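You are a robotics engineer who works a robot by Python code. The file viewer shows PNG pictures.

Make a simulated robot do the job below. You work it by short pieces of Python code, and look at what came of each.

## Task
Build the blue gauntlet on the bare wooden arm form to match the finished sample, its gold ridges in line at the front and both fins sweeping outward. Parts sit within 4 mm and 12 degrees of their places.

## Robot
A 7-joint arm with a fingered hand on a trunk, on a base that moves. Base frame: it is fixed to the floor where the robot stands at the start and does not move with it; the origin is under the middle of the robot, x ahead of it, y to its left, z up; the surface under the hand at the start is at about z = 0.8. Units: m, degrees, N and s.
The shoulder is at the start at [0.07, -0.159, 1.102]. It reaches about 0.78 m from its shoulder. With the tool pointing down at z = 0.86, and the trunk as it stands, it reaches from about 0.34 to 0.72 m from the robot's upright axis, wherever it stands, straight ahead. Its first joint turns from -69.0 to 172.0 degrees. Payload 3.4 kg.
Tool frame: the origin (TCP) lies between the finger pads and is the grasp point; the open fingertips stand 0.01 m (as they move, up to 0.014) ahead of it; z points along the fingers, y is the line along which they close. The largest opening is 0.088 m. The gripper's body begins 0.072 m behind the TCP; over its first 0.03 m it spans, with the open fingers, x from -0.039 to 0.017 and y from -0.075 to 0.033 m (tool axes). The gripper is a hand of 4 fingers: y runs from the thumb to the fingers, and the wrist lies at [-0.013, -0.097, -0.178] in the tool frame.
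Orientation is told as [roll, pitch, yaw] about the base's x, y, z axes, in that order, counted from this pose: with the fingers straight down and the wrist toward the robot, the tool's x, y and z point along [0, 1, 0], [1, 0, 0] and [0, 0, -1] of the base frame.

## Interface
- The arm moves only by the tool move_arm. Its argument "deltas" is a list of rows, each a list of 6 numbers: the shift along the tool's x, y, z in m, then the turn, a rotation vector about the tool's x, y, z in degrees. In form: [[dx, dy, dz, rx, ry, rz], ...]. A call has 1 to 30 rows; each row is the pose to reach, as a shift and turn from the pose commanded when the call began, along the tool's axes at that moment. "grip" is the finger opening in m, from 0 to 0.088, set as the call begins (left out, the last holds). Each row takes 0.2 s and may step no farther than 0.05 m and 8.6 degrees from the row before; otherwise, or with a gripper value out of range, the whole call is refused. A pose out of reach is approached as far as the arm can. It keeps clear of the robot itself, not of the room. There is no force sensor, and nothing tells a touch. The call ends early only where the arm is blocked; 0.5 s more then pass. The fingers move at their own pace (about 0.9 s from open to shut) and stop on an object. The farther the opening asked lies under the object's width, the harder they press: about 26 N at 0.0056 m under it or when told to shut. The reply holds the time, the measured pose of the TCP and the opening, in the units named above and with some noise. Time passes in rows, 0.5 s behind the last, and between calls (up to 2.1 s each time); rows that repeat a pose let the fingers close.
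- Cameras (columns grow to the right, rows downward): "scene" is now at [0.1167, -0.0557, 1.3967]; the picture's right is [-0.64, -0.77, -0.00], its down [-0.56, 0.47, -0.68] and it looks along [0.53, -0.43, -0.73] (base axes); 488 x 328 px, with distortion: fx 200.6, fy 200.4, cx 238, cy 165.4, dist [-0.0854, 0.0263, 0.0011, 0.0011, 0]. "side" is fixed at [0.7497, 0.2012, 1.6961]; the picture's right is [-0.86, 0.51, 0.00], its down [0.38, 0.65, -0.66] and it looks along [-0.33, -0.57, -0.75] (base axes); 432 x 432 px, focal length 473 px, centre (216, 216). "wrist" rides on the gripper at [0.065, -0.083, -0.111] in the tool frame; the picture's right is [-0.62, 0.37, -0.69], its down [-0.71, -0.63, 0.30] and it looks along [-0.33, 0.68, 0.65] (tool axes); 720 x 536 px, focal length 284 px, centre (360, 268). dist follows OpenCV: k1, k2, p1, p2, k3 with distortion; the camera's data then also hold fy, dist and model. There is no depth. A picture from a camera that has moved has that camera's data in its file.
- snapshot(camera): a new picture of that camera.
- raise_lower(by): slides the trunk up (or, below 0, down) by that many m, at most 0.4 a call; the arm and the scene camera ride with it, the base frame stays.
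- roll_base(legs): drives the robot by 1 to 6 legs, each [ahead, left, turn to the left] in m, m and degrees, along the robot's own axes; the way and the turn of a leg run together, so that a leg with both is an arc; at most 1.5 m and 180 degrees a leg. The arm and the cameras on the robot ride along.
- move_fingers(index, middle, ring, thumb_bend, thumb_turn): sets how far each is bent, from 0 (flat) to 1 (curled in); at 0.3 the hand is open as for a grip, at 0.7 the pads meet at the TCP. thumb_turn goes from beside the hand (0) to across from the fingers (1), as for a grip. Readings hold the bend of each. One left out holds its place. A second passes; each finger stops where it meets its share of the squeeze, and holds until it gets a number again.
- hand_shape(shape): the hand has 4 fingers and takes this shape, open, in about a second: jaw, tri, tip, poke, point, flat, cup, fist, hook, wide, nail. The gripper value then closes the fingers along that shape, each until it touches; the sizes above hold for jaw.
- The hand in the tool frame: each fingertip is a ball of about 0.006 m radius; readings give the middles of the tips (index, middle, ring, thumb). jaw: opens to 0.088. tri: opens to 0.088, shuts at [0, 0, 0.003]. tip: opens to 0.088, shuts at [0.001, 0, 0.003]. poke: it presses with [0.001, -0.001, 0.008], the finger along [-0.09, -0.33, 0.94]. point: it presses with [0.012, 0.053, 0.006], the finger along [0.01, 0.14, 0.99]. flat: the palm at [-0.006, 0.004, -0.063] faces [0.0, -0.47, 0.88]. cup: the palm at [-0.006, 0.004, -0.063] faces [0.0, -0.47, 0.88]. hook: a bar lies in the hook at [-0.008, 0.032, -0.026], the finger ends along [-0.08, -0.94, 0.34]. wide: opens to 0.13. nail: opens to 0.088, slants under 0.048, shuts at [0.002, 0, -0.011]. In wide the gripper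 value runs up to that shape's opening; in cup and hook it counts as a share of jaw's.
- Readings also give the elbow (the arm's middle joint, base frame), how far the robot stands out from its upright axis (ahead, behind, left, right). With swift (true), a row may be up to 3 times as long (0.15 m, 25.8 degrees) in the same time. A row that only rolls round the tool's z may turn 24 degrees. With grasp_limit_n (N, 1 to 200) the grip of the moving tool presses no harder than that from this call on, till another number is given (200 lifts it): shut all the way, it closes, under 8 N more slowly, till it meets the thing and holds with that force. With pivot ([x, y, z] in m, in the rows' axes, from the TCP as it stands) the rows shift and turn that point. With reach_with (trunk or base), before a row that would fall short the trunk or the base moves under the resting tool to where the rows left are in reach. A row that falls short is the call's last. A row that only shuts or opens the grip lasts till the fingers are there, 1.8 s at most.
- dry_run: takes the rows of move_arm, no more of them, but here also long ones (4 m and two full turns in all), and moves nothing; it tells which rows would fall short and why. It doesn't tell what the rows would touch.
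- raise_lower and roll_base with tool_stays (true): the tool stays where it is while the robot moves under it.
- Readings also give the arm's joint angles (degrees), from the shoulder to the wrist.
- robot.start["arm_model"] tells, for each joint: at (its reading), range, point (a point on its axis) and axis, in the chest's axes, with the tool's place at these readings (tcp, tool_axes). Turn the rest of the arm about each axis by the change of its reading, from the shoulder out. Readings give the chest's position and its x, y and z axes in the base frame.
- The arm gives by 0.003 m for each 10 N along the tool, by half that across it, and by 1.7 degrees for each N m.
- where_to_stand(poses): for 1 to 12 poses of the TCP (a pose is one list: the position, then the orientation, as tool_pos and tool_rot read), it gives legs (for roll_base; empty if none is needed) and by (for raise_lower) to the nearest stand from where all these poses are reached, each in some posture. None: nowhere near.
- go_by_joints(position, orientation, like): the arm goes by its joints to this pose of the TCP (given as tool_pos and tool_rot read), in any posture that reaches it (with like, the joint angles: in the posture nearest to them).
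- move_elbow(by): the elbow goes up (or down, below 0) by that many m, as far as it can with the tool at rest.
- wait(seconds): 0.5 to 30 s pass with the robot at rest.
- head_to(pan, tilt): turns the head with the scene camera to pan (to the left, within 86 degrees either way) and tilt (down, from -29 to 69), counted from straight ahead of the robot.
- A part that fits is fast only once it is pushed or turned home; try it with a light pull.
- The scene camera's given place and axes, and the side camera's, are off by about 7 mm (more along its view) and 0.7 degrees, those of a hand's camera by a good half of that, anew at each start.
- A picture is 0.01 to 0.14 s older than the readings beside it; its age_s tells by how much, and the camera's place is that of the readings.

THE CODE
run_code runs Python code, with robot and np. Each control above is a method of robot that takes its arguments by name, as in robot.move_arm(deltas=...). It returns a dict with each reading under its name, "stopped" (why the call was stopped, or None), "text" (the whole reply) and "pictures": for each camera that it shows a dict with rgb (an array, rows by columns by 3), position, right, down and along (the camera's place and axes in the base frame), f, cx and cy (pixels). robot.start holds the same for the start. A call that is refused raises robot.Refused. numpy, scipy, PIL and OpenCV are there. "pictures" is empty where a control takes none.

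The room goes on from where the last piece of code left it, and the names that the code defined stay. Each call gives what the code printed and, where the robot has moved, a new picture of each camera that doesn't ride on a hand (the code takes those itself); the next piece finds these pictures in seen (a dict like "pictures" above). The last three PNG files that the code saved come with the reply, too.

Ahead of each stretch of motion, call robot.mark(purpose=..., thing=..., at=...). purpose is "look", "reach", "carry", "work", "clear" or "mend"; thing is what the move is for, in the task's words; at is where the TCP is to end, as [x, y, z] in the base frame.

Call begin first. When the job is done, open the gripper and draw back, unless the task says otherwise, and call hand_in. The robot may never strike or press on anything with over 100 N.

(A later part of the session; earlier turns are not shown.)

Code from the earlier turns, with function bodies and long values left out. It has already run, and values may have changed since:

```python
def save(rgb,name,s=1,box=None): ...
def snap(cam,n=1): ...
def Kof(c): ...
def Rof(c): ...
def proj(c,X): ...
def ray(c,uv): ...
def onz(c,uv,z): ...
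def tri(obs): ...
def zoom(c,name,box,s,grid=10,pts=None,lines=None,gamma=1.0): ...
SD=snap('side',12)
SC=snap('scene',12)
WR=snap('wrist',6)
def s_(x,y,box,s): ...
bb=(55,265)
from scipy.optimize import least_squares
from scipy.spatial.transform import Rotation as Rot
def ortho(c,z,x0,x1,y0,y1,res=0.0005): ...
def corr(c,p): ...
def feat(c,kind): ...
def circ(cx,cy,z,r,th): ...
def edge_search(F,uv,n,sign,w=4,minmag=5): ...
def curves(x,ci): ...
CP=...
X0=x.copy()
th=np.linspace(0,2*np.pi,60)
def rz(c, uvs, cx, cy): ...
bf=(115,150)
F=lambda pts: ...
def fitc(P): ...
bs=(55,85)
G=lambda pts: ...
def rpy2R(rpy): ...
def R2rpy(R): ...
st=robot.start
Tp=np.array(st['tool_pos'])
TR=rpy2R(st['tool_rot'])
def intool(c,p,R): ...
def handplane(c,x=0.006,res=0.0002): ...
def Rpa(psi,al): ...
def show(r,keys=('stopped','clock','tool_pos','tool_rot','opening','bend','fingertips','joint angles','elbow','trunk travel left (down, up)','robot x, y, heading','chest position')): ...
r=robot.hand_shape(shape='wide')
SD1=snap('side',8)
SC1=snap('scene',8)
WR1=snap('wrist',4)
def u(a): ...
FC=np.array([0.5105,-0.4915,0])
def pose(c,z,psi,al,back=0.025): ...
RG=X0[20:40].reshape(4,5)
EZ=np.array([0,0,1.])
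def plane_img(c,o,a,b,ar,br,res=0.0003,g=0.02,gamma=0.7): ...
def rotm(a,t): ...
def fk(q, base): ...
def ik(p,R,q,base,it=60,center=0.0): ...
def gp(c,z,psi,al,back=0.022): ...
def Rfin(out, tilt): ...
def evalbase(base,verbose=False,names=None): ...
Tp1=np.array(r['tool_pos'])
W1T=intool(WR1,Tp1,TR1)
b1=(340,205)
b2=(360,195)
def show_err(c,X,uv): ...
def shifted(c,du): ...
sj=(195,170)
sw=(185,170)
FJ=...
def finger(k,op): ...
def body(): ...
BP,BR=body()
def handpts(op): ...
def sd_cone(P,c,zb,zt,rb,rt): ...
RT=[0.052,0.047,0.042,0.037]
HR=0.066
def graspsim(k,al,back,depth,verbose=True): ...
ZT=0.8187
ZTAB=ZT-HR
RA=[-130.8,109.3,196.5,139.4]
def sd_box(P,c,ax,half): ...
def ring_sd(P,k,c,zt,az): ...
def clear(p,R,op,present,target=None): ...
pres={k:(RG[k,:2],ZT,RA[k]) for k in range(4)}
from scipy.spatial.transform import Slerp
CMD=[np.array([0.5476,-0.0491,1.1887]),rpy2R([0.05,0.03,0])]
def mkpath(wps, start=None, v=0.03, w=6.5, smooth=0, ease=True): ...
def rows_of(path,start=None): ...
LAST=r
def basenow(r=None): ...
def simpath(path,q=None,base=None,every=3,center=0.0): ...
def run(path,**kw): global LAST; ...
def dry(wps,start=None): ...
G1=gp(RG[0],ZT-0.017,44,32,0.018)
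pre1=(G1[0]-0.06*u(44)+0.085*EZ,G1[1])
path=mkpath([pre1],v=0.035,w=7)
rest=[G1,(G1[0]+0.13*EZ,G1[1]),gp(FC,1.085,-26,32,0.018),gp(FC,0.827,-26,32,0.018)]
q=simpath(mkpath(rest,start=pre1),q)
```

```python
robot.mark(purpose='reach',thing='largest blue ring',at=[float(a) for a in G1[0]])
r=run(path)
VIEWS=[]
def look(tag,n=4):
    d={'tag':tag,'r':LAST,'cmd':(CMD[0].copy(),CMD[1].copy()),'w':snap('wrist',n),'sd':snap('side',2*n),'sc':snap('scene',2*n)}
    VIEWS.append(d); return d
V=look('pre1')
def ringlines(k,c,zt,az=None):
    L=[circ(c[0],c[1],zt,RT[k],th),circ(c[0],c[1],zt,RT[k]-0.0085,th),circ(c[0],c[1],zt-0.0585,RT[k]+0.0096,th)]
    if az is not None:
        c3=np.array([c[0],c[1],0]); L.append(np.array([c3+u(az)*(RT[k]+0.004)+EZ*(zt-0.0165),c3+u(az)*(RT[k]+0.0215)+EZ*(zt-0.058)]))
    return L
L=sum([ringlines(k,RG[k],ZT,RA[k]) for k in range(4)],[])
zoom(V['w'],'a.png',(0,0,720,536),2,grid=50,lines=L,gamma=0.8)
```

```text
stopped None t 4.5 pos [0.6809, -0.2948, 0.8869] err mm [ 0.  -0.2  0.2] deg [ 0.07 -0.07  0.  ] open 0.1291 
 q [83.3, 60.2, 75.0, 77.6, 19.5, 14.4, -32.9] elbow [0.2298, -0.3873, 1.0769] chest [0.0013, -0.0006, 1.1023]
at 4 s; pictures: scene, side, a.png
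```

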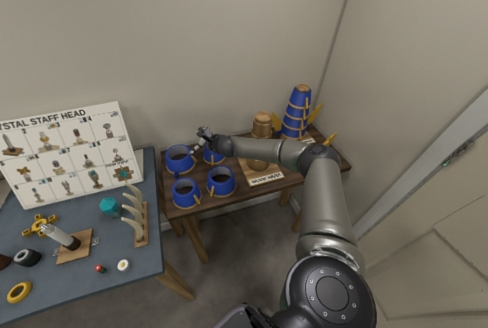

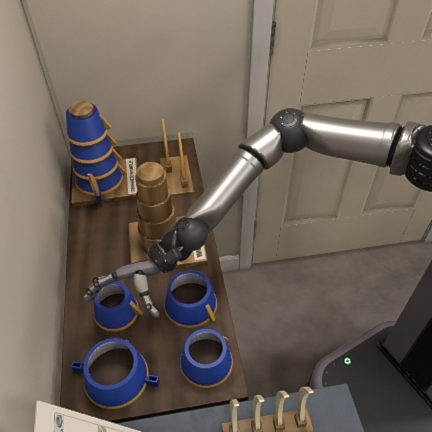

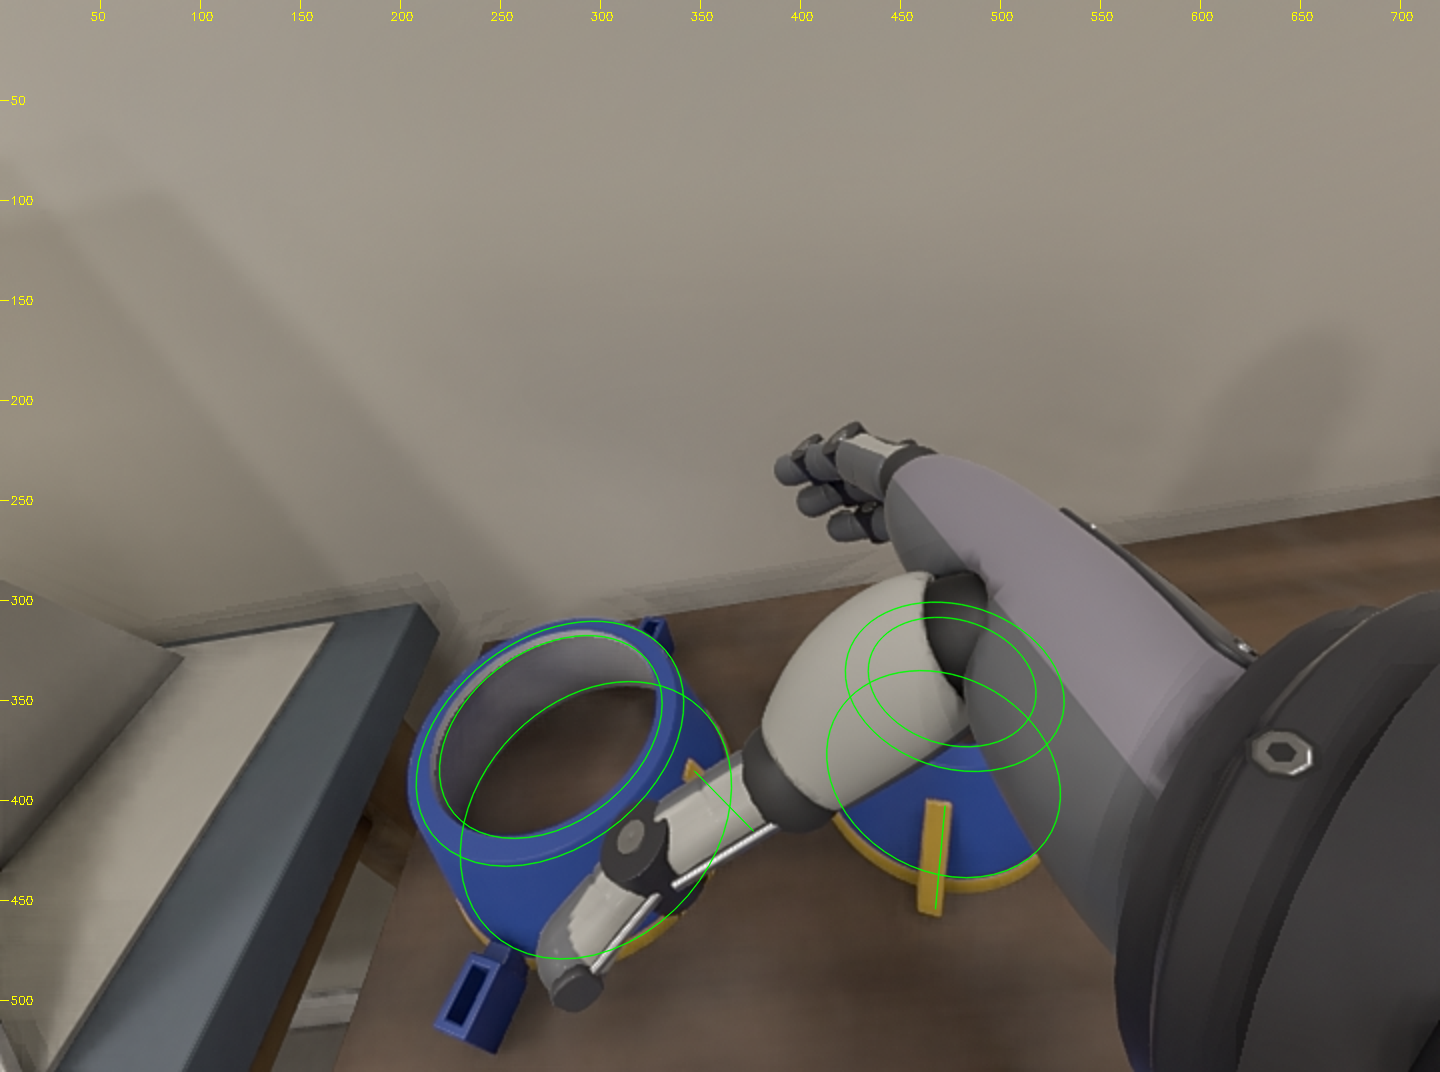

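```python
def tipsw(V): return np.array(V['r']['fingertips'])@rpy2R(V['r']['tool_rot']).T+np.array(V['r']['tool_pos'])
zoom(corr(V['sd'],X0[:6]),'a.png',(70,255,180,335),12,pts=tipsw(V),gamma=0.7)
zoom(corr(V['sc'],X0[6:12]),'b.png',(235,75,355,195),10,gamma=0.8)
zoom(V['w'],'c.png',(195,290,385,536),5,grid=20,gamma=0.7)
print(V['sc']['position'],SC['position'],V['sc']['along'],SC['along'])
```

```text
[ 0.1168 -0.0567  1.3966] [ 0.1167 -0.0557  1.3967] [ 0.5261 -0.4339 -0.7314] [ 0.5262 -0.4345 -0.731 ]
at 4 s; pictures: a.png, b.png, c.png
```

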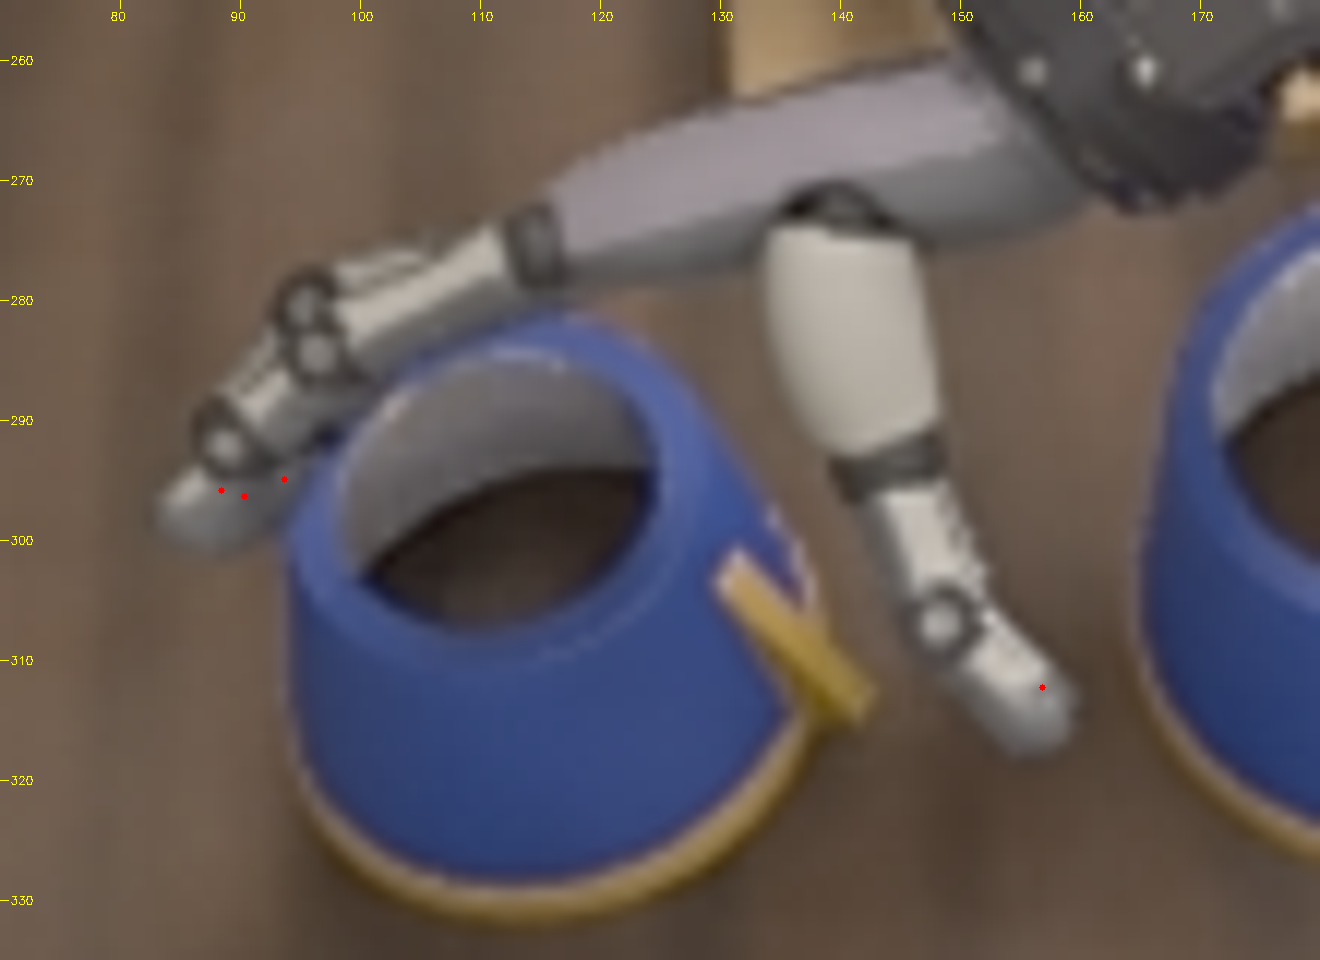

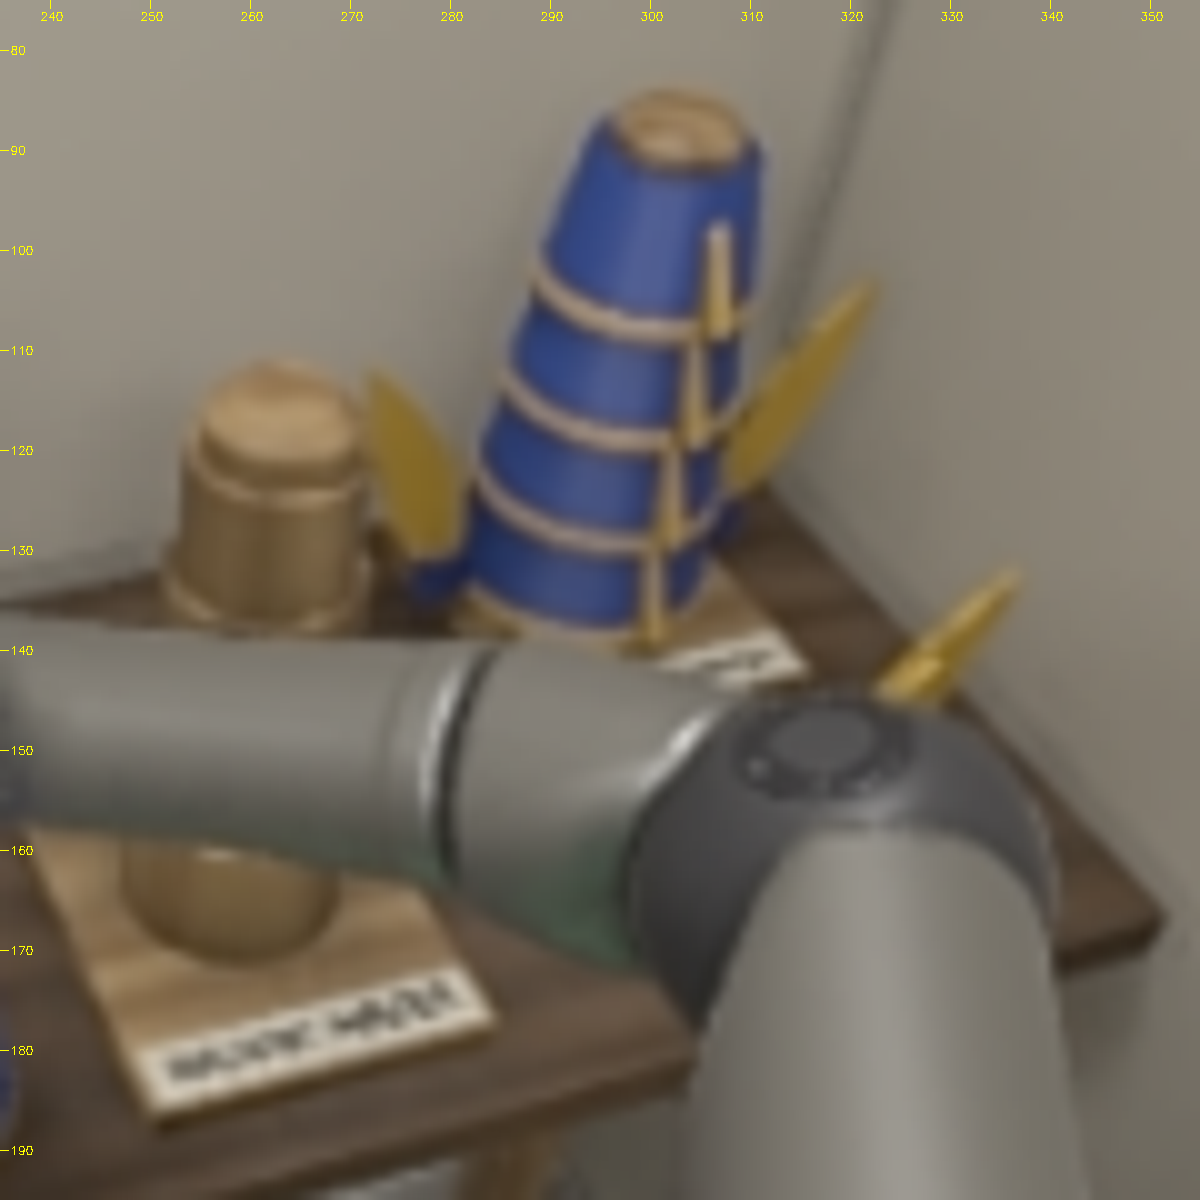

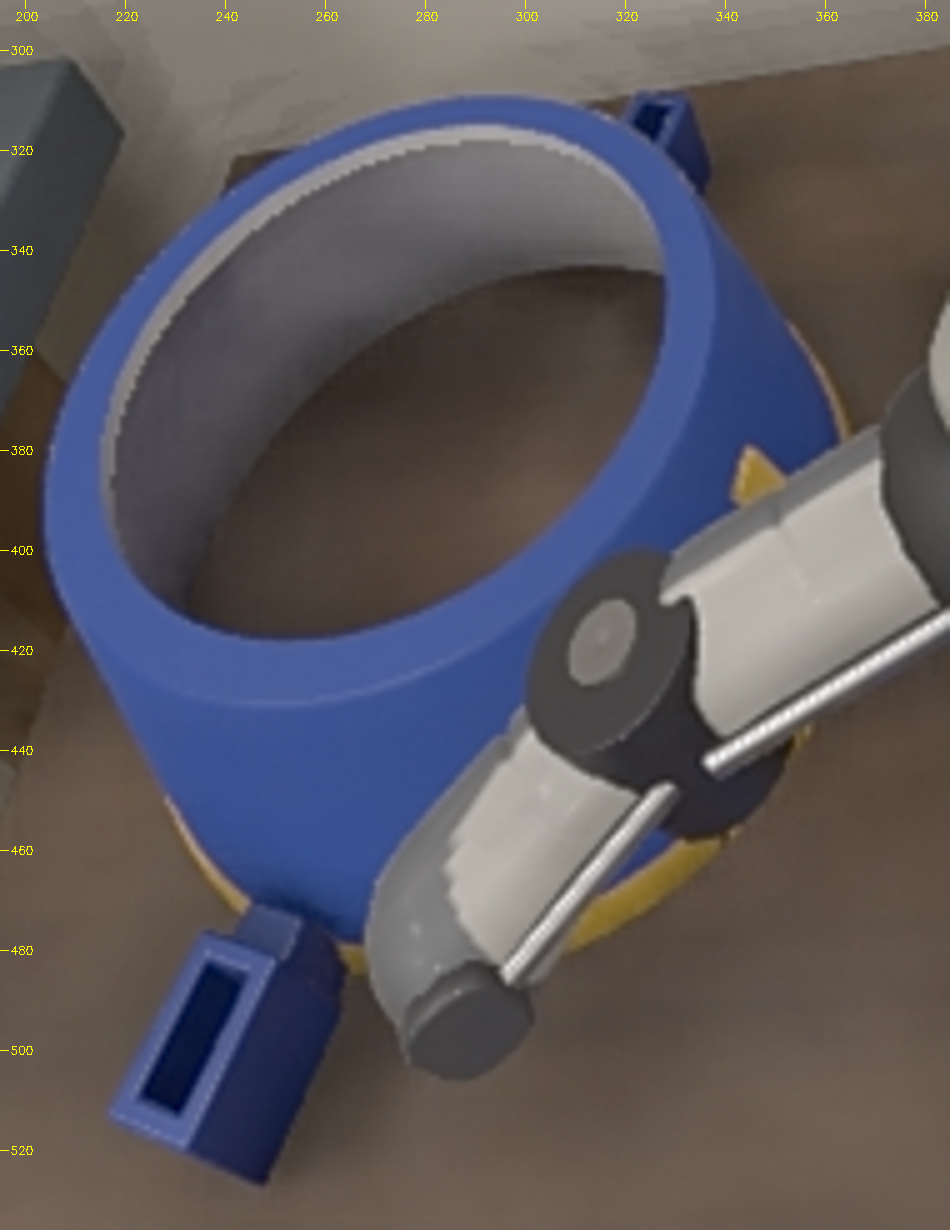

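```python
import copy,time
WN={'position':np.array([0.065,-0.083,-0.111]),'f':284.3,'cx':360.,'cy':268.}
tmp=[intool(WR,Tp,TR),W1T,intool(V['w'],np.array(V['r']['tool_pos']),rpy2R(V['r']['tool_rot']))]
for k in('right','down','along'): WN[k]=np.mean([t[k] for t in tmp],0)
WN['right'],WN['down'],WN['along']=Rof(WN)
def toolpose(V):
    p1=np.array(V['r']['tool_pos']); R1=rpy2R(V['r']['tool_rot'])
    R2=Rof(V['w']).T@Rof(WN); R=Rot.from_matrix([R1,R2]).mean().as_matrix()
    return (p1+V['w']['position']-R@WN['position'])/2,R
VIEWS=[{'tag':'start','r':st,'w':WR,'sd':SD,'sc':SC},{'tag':'wide','r':{'tool_pos':Tp1,'tool_rot':[0.1,0.1,0.0],'fingertips':[[0.0043,0.0691,-0.0107],[-0.0085,0.0692,-0.0103],[-0.0235,0.0701,-0.0128],[0.0003,-0.0698,-0.0118]]},'w':WR1,'sd':SD1,'sc':SC1}]+VIEWS[-1:]
VD={v['tag']:v for v in VIEWS}
class BA:
    def __init__(s): s.P={}; s.prior={}; s.curves=[]; s.pts=[]
    def add(s,n,v,sig=None,force=False):
        if n in s.P and not force: return
        s.P[n]=np.atleast_1d(np.array(v,float))
        if sig is not None: s.prior[n]=(s.P[n].copy(),np.broadcast_to(np.array(sig,float),s.P[n].shape).copy())
    def addview(s,V):
        VD[V['tag']]=V; V['T']=toolpose(V); s.add('T'+V['tag'],np.zeros(6),[.0005]*3+[.07]*3)
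    def tool(s,P,tag):
        p,R=VD[tag]['T']; d=P['T'+tag]; return p+d[:3],Rot.from_rotvec(np.radians(d[3:])).as_matrix()@R
    def cam(s,P,tag,kind):
        V=VD[tag]
        if kind=='sd': return corr(V['sd'],P['sd'])
        if kind=='sc':
            c=dict(V['sc'])
            if 'scnom' in V:
                for k in('position','right','down','along'): c[k]=V['scnom'][k]
            return corr(c,P[V.get('sckey','sc')])
        c=corr(WN,P['w']); p,R=s.tool(P,tag); d=dict(V['w']); d['position']=p+R@c['position']
        for k in('right','down','along'): d[k]=R@c[k]
        return d
    def curve(s,tag,kind,fn,ft,sign,sig=0.6,minmag=8,name=''):
        # fn(P)-> (points, points moved along tangent, points moved outward)
        s.curves.append(dict(tag=tag,kind=kind,fn=fn,ft=ft,sign=sign,sig=sig,minmag=minmag,name=name,obs=None))
    def point(s,tag,kind,fn,uv,sig=0.5,name=''): s.pts.append(dict(tag=tag,kind=kind,fn=fn,uv=np.array(uv,float),sig=sig,name=name))
    def search(s,w,only=None):
        for c in s.curves:
            if only and not only(c): continue
            cam=s.cam(s.P,c['tag'],c['kind']); X,Xt,Xo=c['fn'](s.P); uv=proj(cam,X); t=proj(cam,Xt)-uv
            n=np.stack([t[:,1],-t[:,0]],1); n/=np.linalg.norm(n,axis=1)[:,None]; n*=np.sign(((proj(cam,Xo)-uv)*n).sum(1))[:,None]
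            key=(c['kind'],c['ft']); V=VD[c['tag']]; V.setdefault('F',{})
            if key not in V['F']: V['F'][key]=feat(V[c['kind']],c['ft'])
            d=edge_search(V['F'][key],uv,n,c['sign'],w=w,minmag=c['minmag']); ok=~np.isnan(d)
            c['obs']=(uv+np.nan_to_num(d)[:,None]*n,n,ok)
    def resid(s,P,only=None,detail=False):
        cc={}; out=[]
        for c in s.curves+s.pts:
            if only and not only(c): continue
            k=(c['tag'],c['kind'])
            if k not in cc: cc[k]=s.cam(P,*k)
            if 'uv' in c: e=(proj(cc[k],c['fn'](P))[0]-c['uv'])
            else:
                q,n,ok=c['obs']; e=((proj(cc[k],c['fn'](P)[0])-q)*n).sum(1)[ok]
            if detail: print(c['tag'],c['kind'],c['name'],np.round(e,1) if 'uv' in c else 'n %d/%d med %.2f mad %.2f'%(len(e),len(ok),np.median(e) if len(e) else 0,np.median(np.abs(e)) if len(e) else 0))
            out.append(e/c['sig'])
        return np.concatenate(out)
    def solve(s,free=None,only=None,robust=True,cov=False):
        free=free or list(s.P); sz=np.cumsum([0]+[len(s.P[n]) for n in free])
        def un(x):
            P=dict(s.P); P.update({n:x[sz[i]:sz[i+1]] for i,n in enumerate(free)}); return P
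        def f(x):
            P=un(x); r=s.resid(P,only)
            if robust: r=np.sign(r)*np.sqrt(3*np.log1p(r*r/3))
            return np.concatenate([r]+[(P[n]-s.prior[n][0])/s.prior[n][1] for n in free if n in s.prior])
        o=least_squares(f,np.concatenate([s.P[n] for n in free]),x_scale='jac',max_nfev=12); s.P=un(o.x)
        if cov:
            C=np.sqrt(np.diag(np.linalg.pinv(o.jac.T@o.jac,rcond=1e-14))); s.sd={n:C[sz[i]:sz[i+1]] for i,n in enumerate(free)}
        return o.cost,len(o.fun)
B=BA()
B.add('sd',np.zeros(6),[.005]*3+[.5]*3); B.add('sc',np.zeros(6),[.006]*3+[.7]*3); B.add('w',np.zeros(6),[.003]*3+[.35]*3)
B.P['sd']=X0[:6].copy(); B.P['sc']=X0[6:12].copy()
SCN={k:np.mean([v['sc'][k] for v in VIEWS],0) for k in('position','right','down','along')}
for v in VIEWS: B.addview(v); v['scnom']=SCN
B.add('zt',ZT); B.add('shape',[0.052,0.0435,0.0615,0.0585,0.005]) # rout1,rin1,rband1,band depth,step
for k in range(4): B.add('ring%d'%k,RG[k,:2])
def hcirc(fn,ths):
    def f(P):
        cx,cy,z,r=fn(P); return circ(cx,cy,z,r,ths),circ(cx,cy,z,r,ths+0.01),circ(cx,cy,z,r+0.001,ths)
    return f
def add_table_ring(tag,kind,k,sig=0.6,dens=1.0):
    c=B.cam(B.P,tag,kind); d=c['position'][:2]-B.P['ring%d'%k]; a0=np.arctan2(d[1],d[0]); n='ring%d'%k
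    B.curve(tag,kind,hcirc(lambda P:(*P[n],P['zt'][0],P['shape'][1]-k*P['shape'][4]),np.linspace(0,2*np.pi,int(36*dens),endpoint=False)),'blue',1,sig,name=n+'in')
    B.curve(tag,kind,hcirc(lambda P:(*P[n],P['zt'][0],P['shape'][0]-k*P['shape'][4]),a0+np.pi+np.linspace(-1.2,1.2,int(16*dens))),'blue',-1,sig,name=n+'out')
    B.curve(tag,kind,hcirc(lambda P:(*P[n],P['zt'][0]-P['shape'][3],P['shape'][2]-k*P['shape'][4]),a0+np.linspace(-1.3,1.3,int(20*dens))),'blue',-1,sig,name=n+'band')
for k in range(4):
    add_table_ring('pre1','sd',k) if k!=3 else add_table_ring('start','sd',k)
    add_table_ring('start','sc',k,dens=0.7)
    if k!=3: add_table_ring('start','w',k)
add_table_ring('pre1','w',0,dens=1.5)
for j,p in enumerate(CP):
    B.add('cp%d'%j,X0[40+3*j:43+3*j])
    for i,kind in enumerate(('sd','sc','w')):
        if p[i] is not None: B.point('start',kind,lambda P,j=j:P['cp%d'%j],p[i],0.7,'cp%d'%j)
def newpt(n,obs,sig=0.6):
    B.add(n,tri([(B.cam(B.P,t,k),uv) for t,k,uv in obs])[0],force=True)
    for t,k,uv in obs: B.point(t,k,lambda P:P[n],uv,sig,n)
b3=(235,75); b4=(195,290)
newpt('smptop',[('start','sd',s_(210,187,bs,8)),('pre1','sc',s_(680,128,b3,10))])
newpt('tabR',[('start','sd',s_(1103,425,bs,8)),('pre1','sc',s_(1168,913,b3,10))])
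newpt('plR',[('start','sd',s_(835,640,bf,10)),('pre1','sc',s_(498,1020,b3,10))])
newpt('finBtip',[('start','sd',s_(862,272,bs,8)),('pre1','sc',s_(1018,570,b3,10))],1.0)
newpt('sock2',[('start','sd',s_(152,698,bb,7)),('pre1','w',s_(654,118,b4,5))])
B.point('pre1','w',lambda P:P['cp1'],s_(192,1036,b4,5),0.7,'cp1'); B.point('pre1','sc',lambda P:P['cp5'],s_(373,370,b3,10),1.0,'cp5')
def tipfn(tag,i,t=None):
    t=np.array(VD[tag]['r']['fingertips'][i] if t is None else t)
    def f(P): p,R=B.tool(P,tag); return p+R@t
    return f
for i,p in enumerate([(263,503),(375,641),(520,750)]): B.point('start','w',tipfn('start',i),s_(*p,b1,9),1.2,'tip')
for i,p in enumerate([(290,385),(394,525),(524,640)]): B.point('wide','w',tipfn('wide',i),s_(*p,b2,9),1.2,'tip')
B.point('pre1','sd',tipfn('pre1',0),s_(198,512,(70,255),12),0.7,'tip'); B.point('pre1','sd',tipfn('pre1',3),s_(1028,712,(70,255),12),0.7,'tip')
B.point('wide','sd',tipfn('wide',3),s_(850,650,sw,7),1.2,'tip'); B.point('start','sd',tipfn('start',0),s_(228,1008,sj,7),1.2,'tip')
B.point('start','sc',tipfn('start',2),s_(937,555,(0,40),9),0.7,'tip'); B.point('start','sc',tipfn('start',1),s_(886,588,(0,40),9),0.7,'tip')
t0=time.time()
for w_ in (6,3,2):
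    B.search(w_); print(B.solve(cov=True),time.time()-t0)
for n in B.P: print(n,B.P[n],B.sd[n])
B.resid(B.P,only=lambda c:'uv' in c or c['tag']=='pre1',detail=True);
```

```text
(np.float64(186.24010860947934), 904) 14.465928554534912
(np.float64(130.65107478429837), 897) 22.86636996269226
(np.float64(89.08497533379587), 892) 28.758110761642456
sd [ 0.0008 -0.0056 -0.0037 -0.2161 -0.353  -0.2168] [0.0022 0.0019 0.0019 0.1221 0.1502 0.1645]
sc [-0.0021  0.0022  0.0126  0.4491  1.0177  0.212 ] [0.0025 0.0023 0.002  0.1444 0.1811 0.2026]
w [ 0.001   0.0002 -0.0027  0.048   0.0324  0.0631] [0.0007 0.0009 0.0007 0.1295 0.0953 0.1436]
Tstart [-0.0002 -0.0001 -0.0001 -0.0116  0.0217 -0.0214] [0.0004 0.0005 0.0005 0.0667 0.0664 0.0674]
Twide [-0.      0.0001 -0.     -0.0004 -0.0008 -0.0023] [0.0005 0.0005 0.0005 0.07   0.07   0.0699]
Tpre1 [ 0.0003  0.0001  0.0001 -0.0025 -0.0227  0.0052] [0.0005 0.0005 0.0005 0.0669 0.0667 0.0694]
zt [0.8253] [0.0009]
shape [0.0516 0.0434 0.0618 0.0581 0.0051] [0.0002 0.0001 0.0002 0.0005 0.0001]
ring0 [ 0.7341 -0.2406] [0.0009 0.0007]
ring1 [ 0.525  -0.3102] [0.0009 0.001 ]
ring2 [ 0.5626 -0.1742] [0.0009 0.0007]
ring3 [ 0.6758 -0.379 ] [0.001  0.0009]
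cp0 [ 0.526  -0.0704  0.7531] [0.0013 0.0014 0.0037]
cp1 [ 0.675  -0.1889  0.7853] [0.0011 0.0008 0.0016]
cp2 [ 0.6054 -0.4496  0.7753] [0.0015 0.0031 0.0038]
cp3 [ 0.5085 -0.4894  1.0155] [0.0017 0.003  0.0029]
cp4 [ 0.4371 -0.3859  0.775 ] [0.0019 0.003  0.0043]
cp5 [ 0.6036 -0.6482  0.9221] [0.0017 0.0044 0.0032]
cp6 [ 0.6529 -0.7354  0.7683] [0.0021 0.0066 0.0057]
smptop [ 0.5556 -0.7714  1.0146] [0.0021 0.0044 0.0031]
tabR [ 0.2404 -0.8183  0.7569] [0.0028 0.0062 0.0055]
plR [ 0.3844 -0.5243  0.7753] [0.0019 0.0035 0.0041]
finBtip [ 0.3511 -0.7721  0.9034] [0.0031 0.0074 0.0061]
sock2 [ 0.7954 -0.2945  0.7849] [0.0019 0.001  0.002 ]
pre1 sd ring0in n 36/36 med 0.03 mad 0.07
pre1 sd ring0out n 16/16 med -0.07 mad 0.10
pre1 sd ring0band n 20/20 med -0.06 mad 0.11
pre1 sd ring1in n 36/36 med 0.14 mad 0.14
pre1 sd ring1out n 16/16 med -0.09 mad 0.09
pre1 sd ring1band n 19/20 med 0.04 mad 0.04
pre1 sd ring2in n 36/36 med 0.12 mad 0.12
pre1 sd ring2out n 16/16 med -0.11 mad 0.11
pre1 sd ring2band n 20/20 med -0.06 mad 0.09
pre1 w ring0in n 54/54 med -0.20 mad 0.21
pre1 w ring0out n 24/24 med 0.36 mad 0.36
pre1 w ring0band n 9/30 med -0.02 mad 0.06
start sd cp0 [0.4 0.3]
start sc cp0 [-0.4  0.5]
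start w cp0 [0.7 0.3]
start sd cp1 [-0.4  0.1]
start w cp1 [ 0.6 -0.2]
start sd cp2 [ 0. -0.]
start sc cp2 [0.1 0. ]
start w cp2 [ 0.  -0.1]
start sd cp3 [0.1 0.2]
start sc cp3 [ 0.2 -0.2]
start sd cp4 [0.1 0.1]
start sc cp4 [ 0.1 -0.2]
start sd cp5 [-0.2  0.4]
start w cp5 [0.  0.4]
start sd cp6 [-0.1  0.6]
start w cp6 [0.3 0.2]
start sd smptop [0. 0.]
pre1 sc smptop [ 0. -0.]
start sd tabR [-0.1 -0.2]
pre1 sc tabR [-0.2  0.2]
start sd plR [-0. -0.]
pre1 sc plR [-0.   0.1]
start sd finBtip [-0.1 -0.4]
pre1 sc finBtip [-0.3  0.4]
start sd sock2 [-1.5 -0.6]
pre1 w sock2 [-0.2  0.3]
pre1 w cp1 [0.  0.2]
pre1 sc cp5 [-0.5 -0.5]
start w tip [-0.1  1. ]
start w tip [ 0.6 -0.4]
start w tip [-0.8  0.3]
wide w tip [ 1.8 -0.1]
wide w tip [ 0.6 -1.6]
wide w tip [ 1.5 -0.7]
pre1 sd tip [0.6 0.6]
pre1 sd tip [-0.1  0.4]
wide sd tip [-0.6 -0.5]
start sd tip [0.7 0.2]
start sc tip [-0.1  0.3]
start sc tip [-0.2 -0. ]
at 4 s; pictures: none, as the robot has not moved
```

```python
ZT=float(B.P['zt'][0]); ZTAB=ZT-HR; RA[0]=-131.2
pres={k:(B.P['ring%d'%k].copy(),ZT,RA[k]) for k in range(4)}
G1=gp(B.P['ring0'],ZT-0.017,44,32,0.018)
path=mkpath([(G1[0]-0.012*u(44)+0.012*EZ,G1[1]),G1],v=0.02,smooth=0.7)
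for p,R in path: print(clear(p,R,0.129,pres))
r=run(path)
V=look('at1'); 
r=run([G1],grip=0.07,grasp_limit_n=10); show(r,('opening','bend','fingertips'))
V2=look('grip1')
B.addview(V); B.addview(V2); V['scnom']=V2['scnom']=SCN
L=ringlines(0,B.P['ring0'],ZT,RA[0])
zoom(B.cam(B.P,'at1','w'),'a.png',(180,130,520,500),3,grid=50,lines=L,gamma=0.8)
zoom(B.cam(B.P,'grip1','w'),'b.png',(180,130,520,500),3,grid=50,lines=L,gamma=0.8)
zoom(B.cam(B.P,'grip1','sd'),'c.png',(60,300,200,420),8,lines=L,gamma=0.8)
```

```text
{'ring4': 36}
{'ring4': 24}
{'ring4': 14, 'ridge4': 39}
{'ring1': 29, 'ring2': 28, 'ring4': 6, 'ridge4': 31}
{'ring1': 17, 'ridge1': 35, 'sock1': 36, 'ring2': 18, 'ring4': 9, 'ridge4': 30, 'table': 37}
{'ring1': 11, 'ridge1': 26, 'sock1': 27, 'ring2': 15, 'ring4': 13, 'ridge4': 33, 'table': 30}
stopped None t 6.9 pos [0.7217, -0.2512, 0.8088] err mm [0.5 1.9 0.5] deg [ 0.14 -0.14 -0.1 ] open 0.1291 
 q [66.6, 43.2, 88.8, 56.6, 3.3, 11.2, -23.9] elbow [0.2758, -0.3298, 1.0142] chest [0.0014, -0.0003, 1.1023]
stopped None t 8.4 pos [0.7209, -0.2516, 0.8093] err mm [-0.3  1.5  1. ] deg [ 0.14 -0.14 -0.1 ] open 0.0965 
 q [66.5, 43.2, 88.9, 56.5, 3.3, 11.1, -23.9] elbow [0.2758, -0.3298, 1.0142] chest [0.0014, -0.0003, 1.1023]
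opening 0.0965
bend [0.29, 0.34, 0.37, 0.01, 1.0]
fingertips [[0.0044, 0.0504, 0.0024], [-0.0096, 0.0452, 0.0028], [-0.0226, 0.0429, -0.0005], [-0.0002, -0.06, -0.0037]]
at 8 s; pictures: scene, side, a.png, b.png, c.png
```

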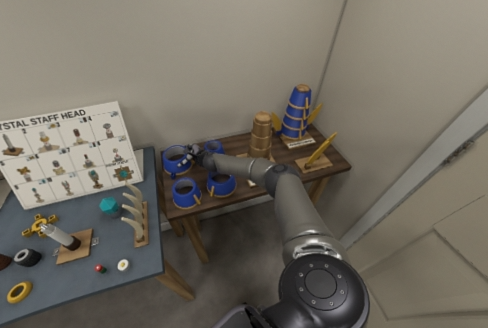

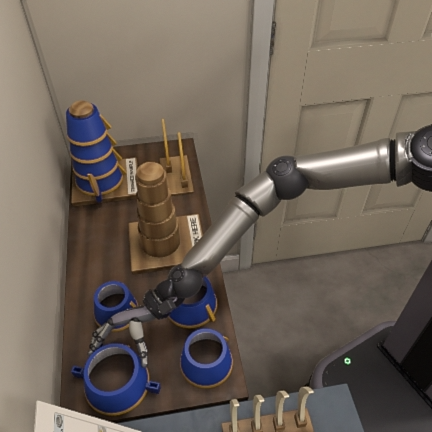

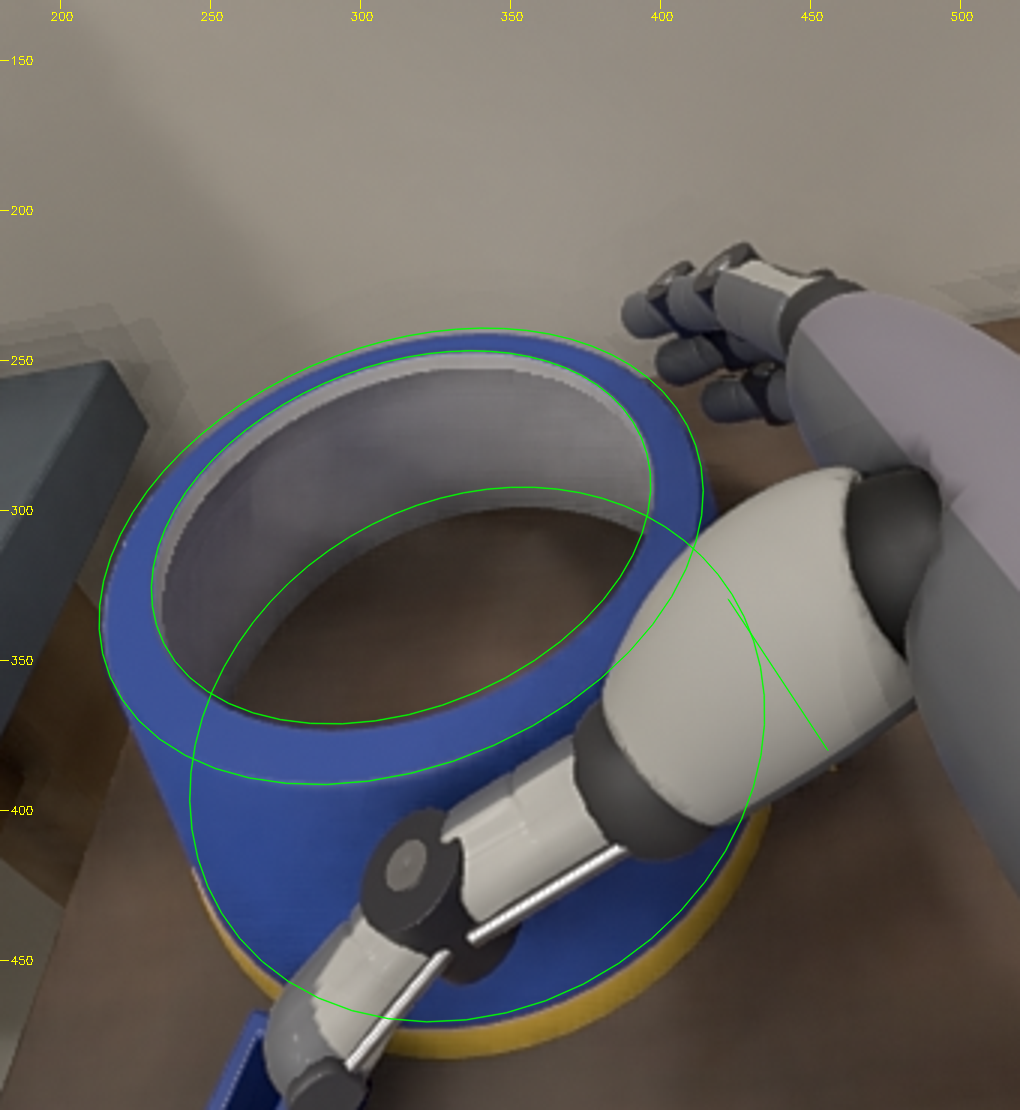

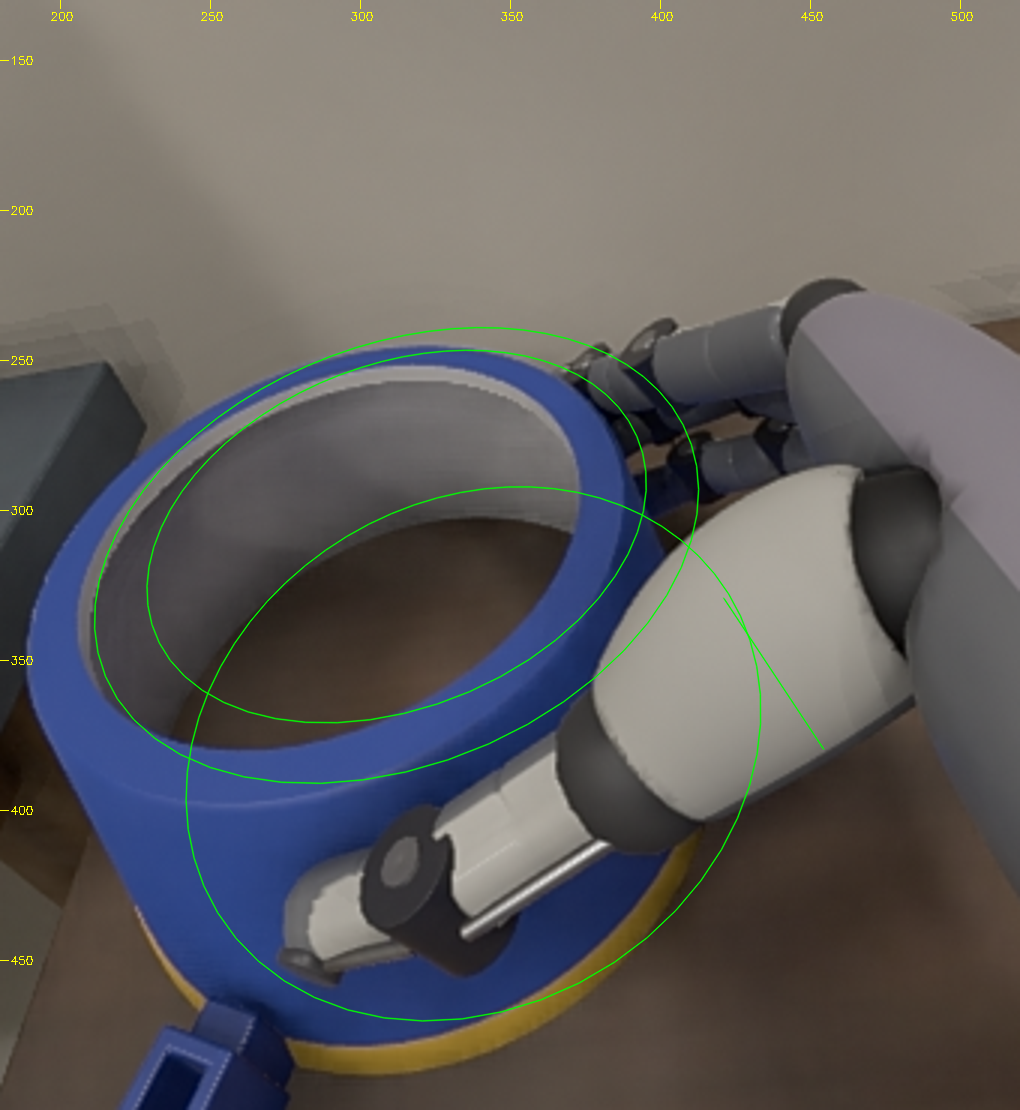

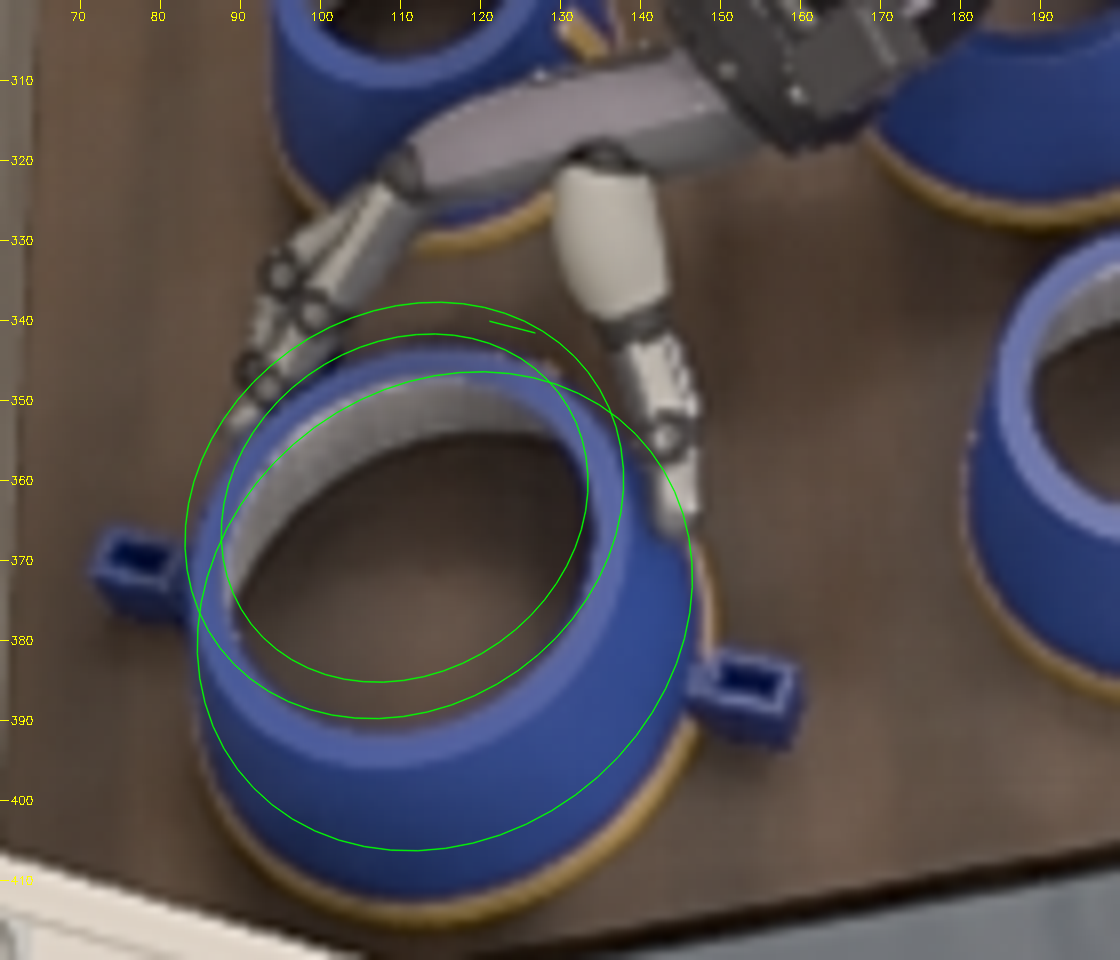

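```python
def ringframe(v):
    R=Rot.from_rotvec([np.radians(v[3]),np.radians(v[4]),0]).as_matrix(); return v[:3],R
def tcirc(n,rf,df,ths):
    def f(P):
        c,R=ringframe(P[n]); r=rf(P); d=df(P)
        return [c+circ(0,0,-d,rr,t)@R.T for rr,t in((r,ths),(r,ths+0.01),(r+0.001,ths))]
    return f
def silh(n,k,tag,kind,side):
    # cone silhouette line
    def f(P):
        c,R=ringframe(P[n]); cam=B.cam(P,tag,kind); e=R.T@(cam['position']-c)
        r0=P['shape'][0]-k*P['shape'][4]; sl=(P['shape'][2]-P['shape'][0])/P['shape'][3]
        a=np.arctan2(e[1],e[0])+side*np.arccos(np.clip((r0-sl*e[2])/np.hypot(e[0],e[1]),-1,1))
        d=np.linspace(0.008,0.05,10); g=lambda d,dr:c+np.stack([(r0+sl*d+dr)*np.cos(a),(r0+sl*d+dr)*np.sin(a),-d],1)@R.T
        return g(d,0),g(d+0.001,0),g(d,0.001)
    return f
def add_free_ring(n,k,tag,kinds=('w','sd'),inner=True):
    for kind in kinds:
        c=B.cam(B.P,tag,kind); d=c['position'][:2]-B.P[n][:2]; a0=np.arctan2(d[1],d[0]); dens=1.5 if kind=='w' else 1; sg=0.6 if kind=='w' else 0.4
        if inner: B.curve(tag,kind,tcirc(n,lambda P:P['shape'][1]-k*P['shape'][4],lambda P:0,np.linspace(0,2*np.pi,int(36*dens),endpoint=False)),'blue',1,sg,name=n)
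        B.curve(tag,kind,tcirc(n,lambda P:P['shape'][0]-k*P['shape'][4],lambda P:0,a0+np.pi+np.linspace(-1.25,1.25,int(16*dens))),'blue',-1,sg,name=n)
        B.curve(tag,kind,tcirc(n,lambda P:P['shape'][2]-k*P['shape'][4],lambda P:P['shape'][3],a0+np.linspace(-1.2,1.2,int(20*dens))),'blue',-1,sg,name=n)
        for s in(1,-1): B.curve(tag,kind,silh(n,k,tag,kind,s),'blue',-1,sg,name=n)
def flines(n,k,az=None):
    c,R=ringframe(B.P[n]); return [c+(l@R.T) for l in ringlines(k,(0,0),0,az)]
def fit_ring(k,tag,guess,kinds=('w','sd'),ws=(12,7,3,2),inner=True):
    n='R%d_%s'%(k,tag); B.curves=[c for c in B.curves if c['name']!=n]
    B.add(n,np.r_[guess,np.zeros(5-len(guess))],[0.03]*3+[8]*2,force=True); add_free_ring(n,k,tag,kinds,inner)
    only=lambda c:c['name']==n
    for w_ in ws:
        B.search(w_,lambda c:only(c) and c['kind']=='w'); B.search(max(2,w_/3),lambda c:only(c) and c['kind']!='w'); cost=B.solve([n,'T'+tag],only,cov=True)
    p,R=B.tool(B.P,tag); c,Rr=ringframe(B.P[n])
    print(n,B.P[n],'sd',B.sd[n],'cost',cost,'\n in tool',R.T@(c-p),'axis in tool',R.T@Rr[:,2],'T',B.P['T'+tag]); return n
add_table_ring('at1','w',0,dens=1.5)
B.search(4,lambda c:c['tag']=='at1'); B.solve(['Tat1','w','ring0','zt'],lambda c:c['name'].startswith('ring0') or c['name']=='tip'); print(B.P['Tat1'],B.P['w'])
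n=fit_ring(0,'grip1',[0.737,-0.228,ZT])
zoom(B.cam(B.P,'grip1','w'),'a.png',(180,130,520,536),3,grid=50,lines=flines(n,0),gamma=0.8)
print(B.P[n][:2]-B.P['ring0'])
c=B.cam(B.P,'grip1','sd'); s1=onz(c,s_(745,682,(60,300),8),0.785); s2=onz(c,s_(140,558,(60,300),8),0.785); d=s2-s1; print(np.degrees(np.arctan2(d[1],d[0])))
p,R=B.tool(B.P,'grip1'); T=np.array(LAST['fingertips'])@R.T+p-B.P[n][:3]
for t in T: print(np.round(t*1000,1),'rho',round(np.hypot(*t[:2])*1000,1),'wall',round((0.0516-t[2]*0.1755)*1000,1),'az',round(np.degrees(np.arctan2(t[1],t[0]))%360))
zoom(V2['sc'],'b.png',(235,75,355,195),10,gamma=0.8)
```

```text
[ 0.0009  0.0001  0.0003  0.0028 -0.0483 -0.0034] [ 0.0007  0.0005 -0.0026  0.1061  0.0187 -0.028 ]
R0_grip1 [ 0.7374 -0.2293  0.8247 -0.0852  0.1253] sd [0.0001 0.0002 0.0004 0.1197 0.0995] cost (np.float64(28.59305566310894), 214) 
 in tool [ 0.0273 -0.0056  0.0142] axis in tool [ 0.8511  0.0011 -0.525 ] T [ 0.001  -0.      0.0002 -0.0032 -0.0025 -0.0076]
[0.0032 0.0115]
-42.283982355040685
[ 23.  -55.7 -13.2] rho 60.2 wall 53.9 az 292
[ 14.3 -56.8 -25.3] rho 58.6 wall 56.0 az 284
[  5.8 -61.8 -34.6] rho 62.1 wall 57.7 az 275
[-59.1  18.6 -14. ] rho 61.9 wall 54.1 az 163
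at 8 s; pictures: a.png, b.png
```

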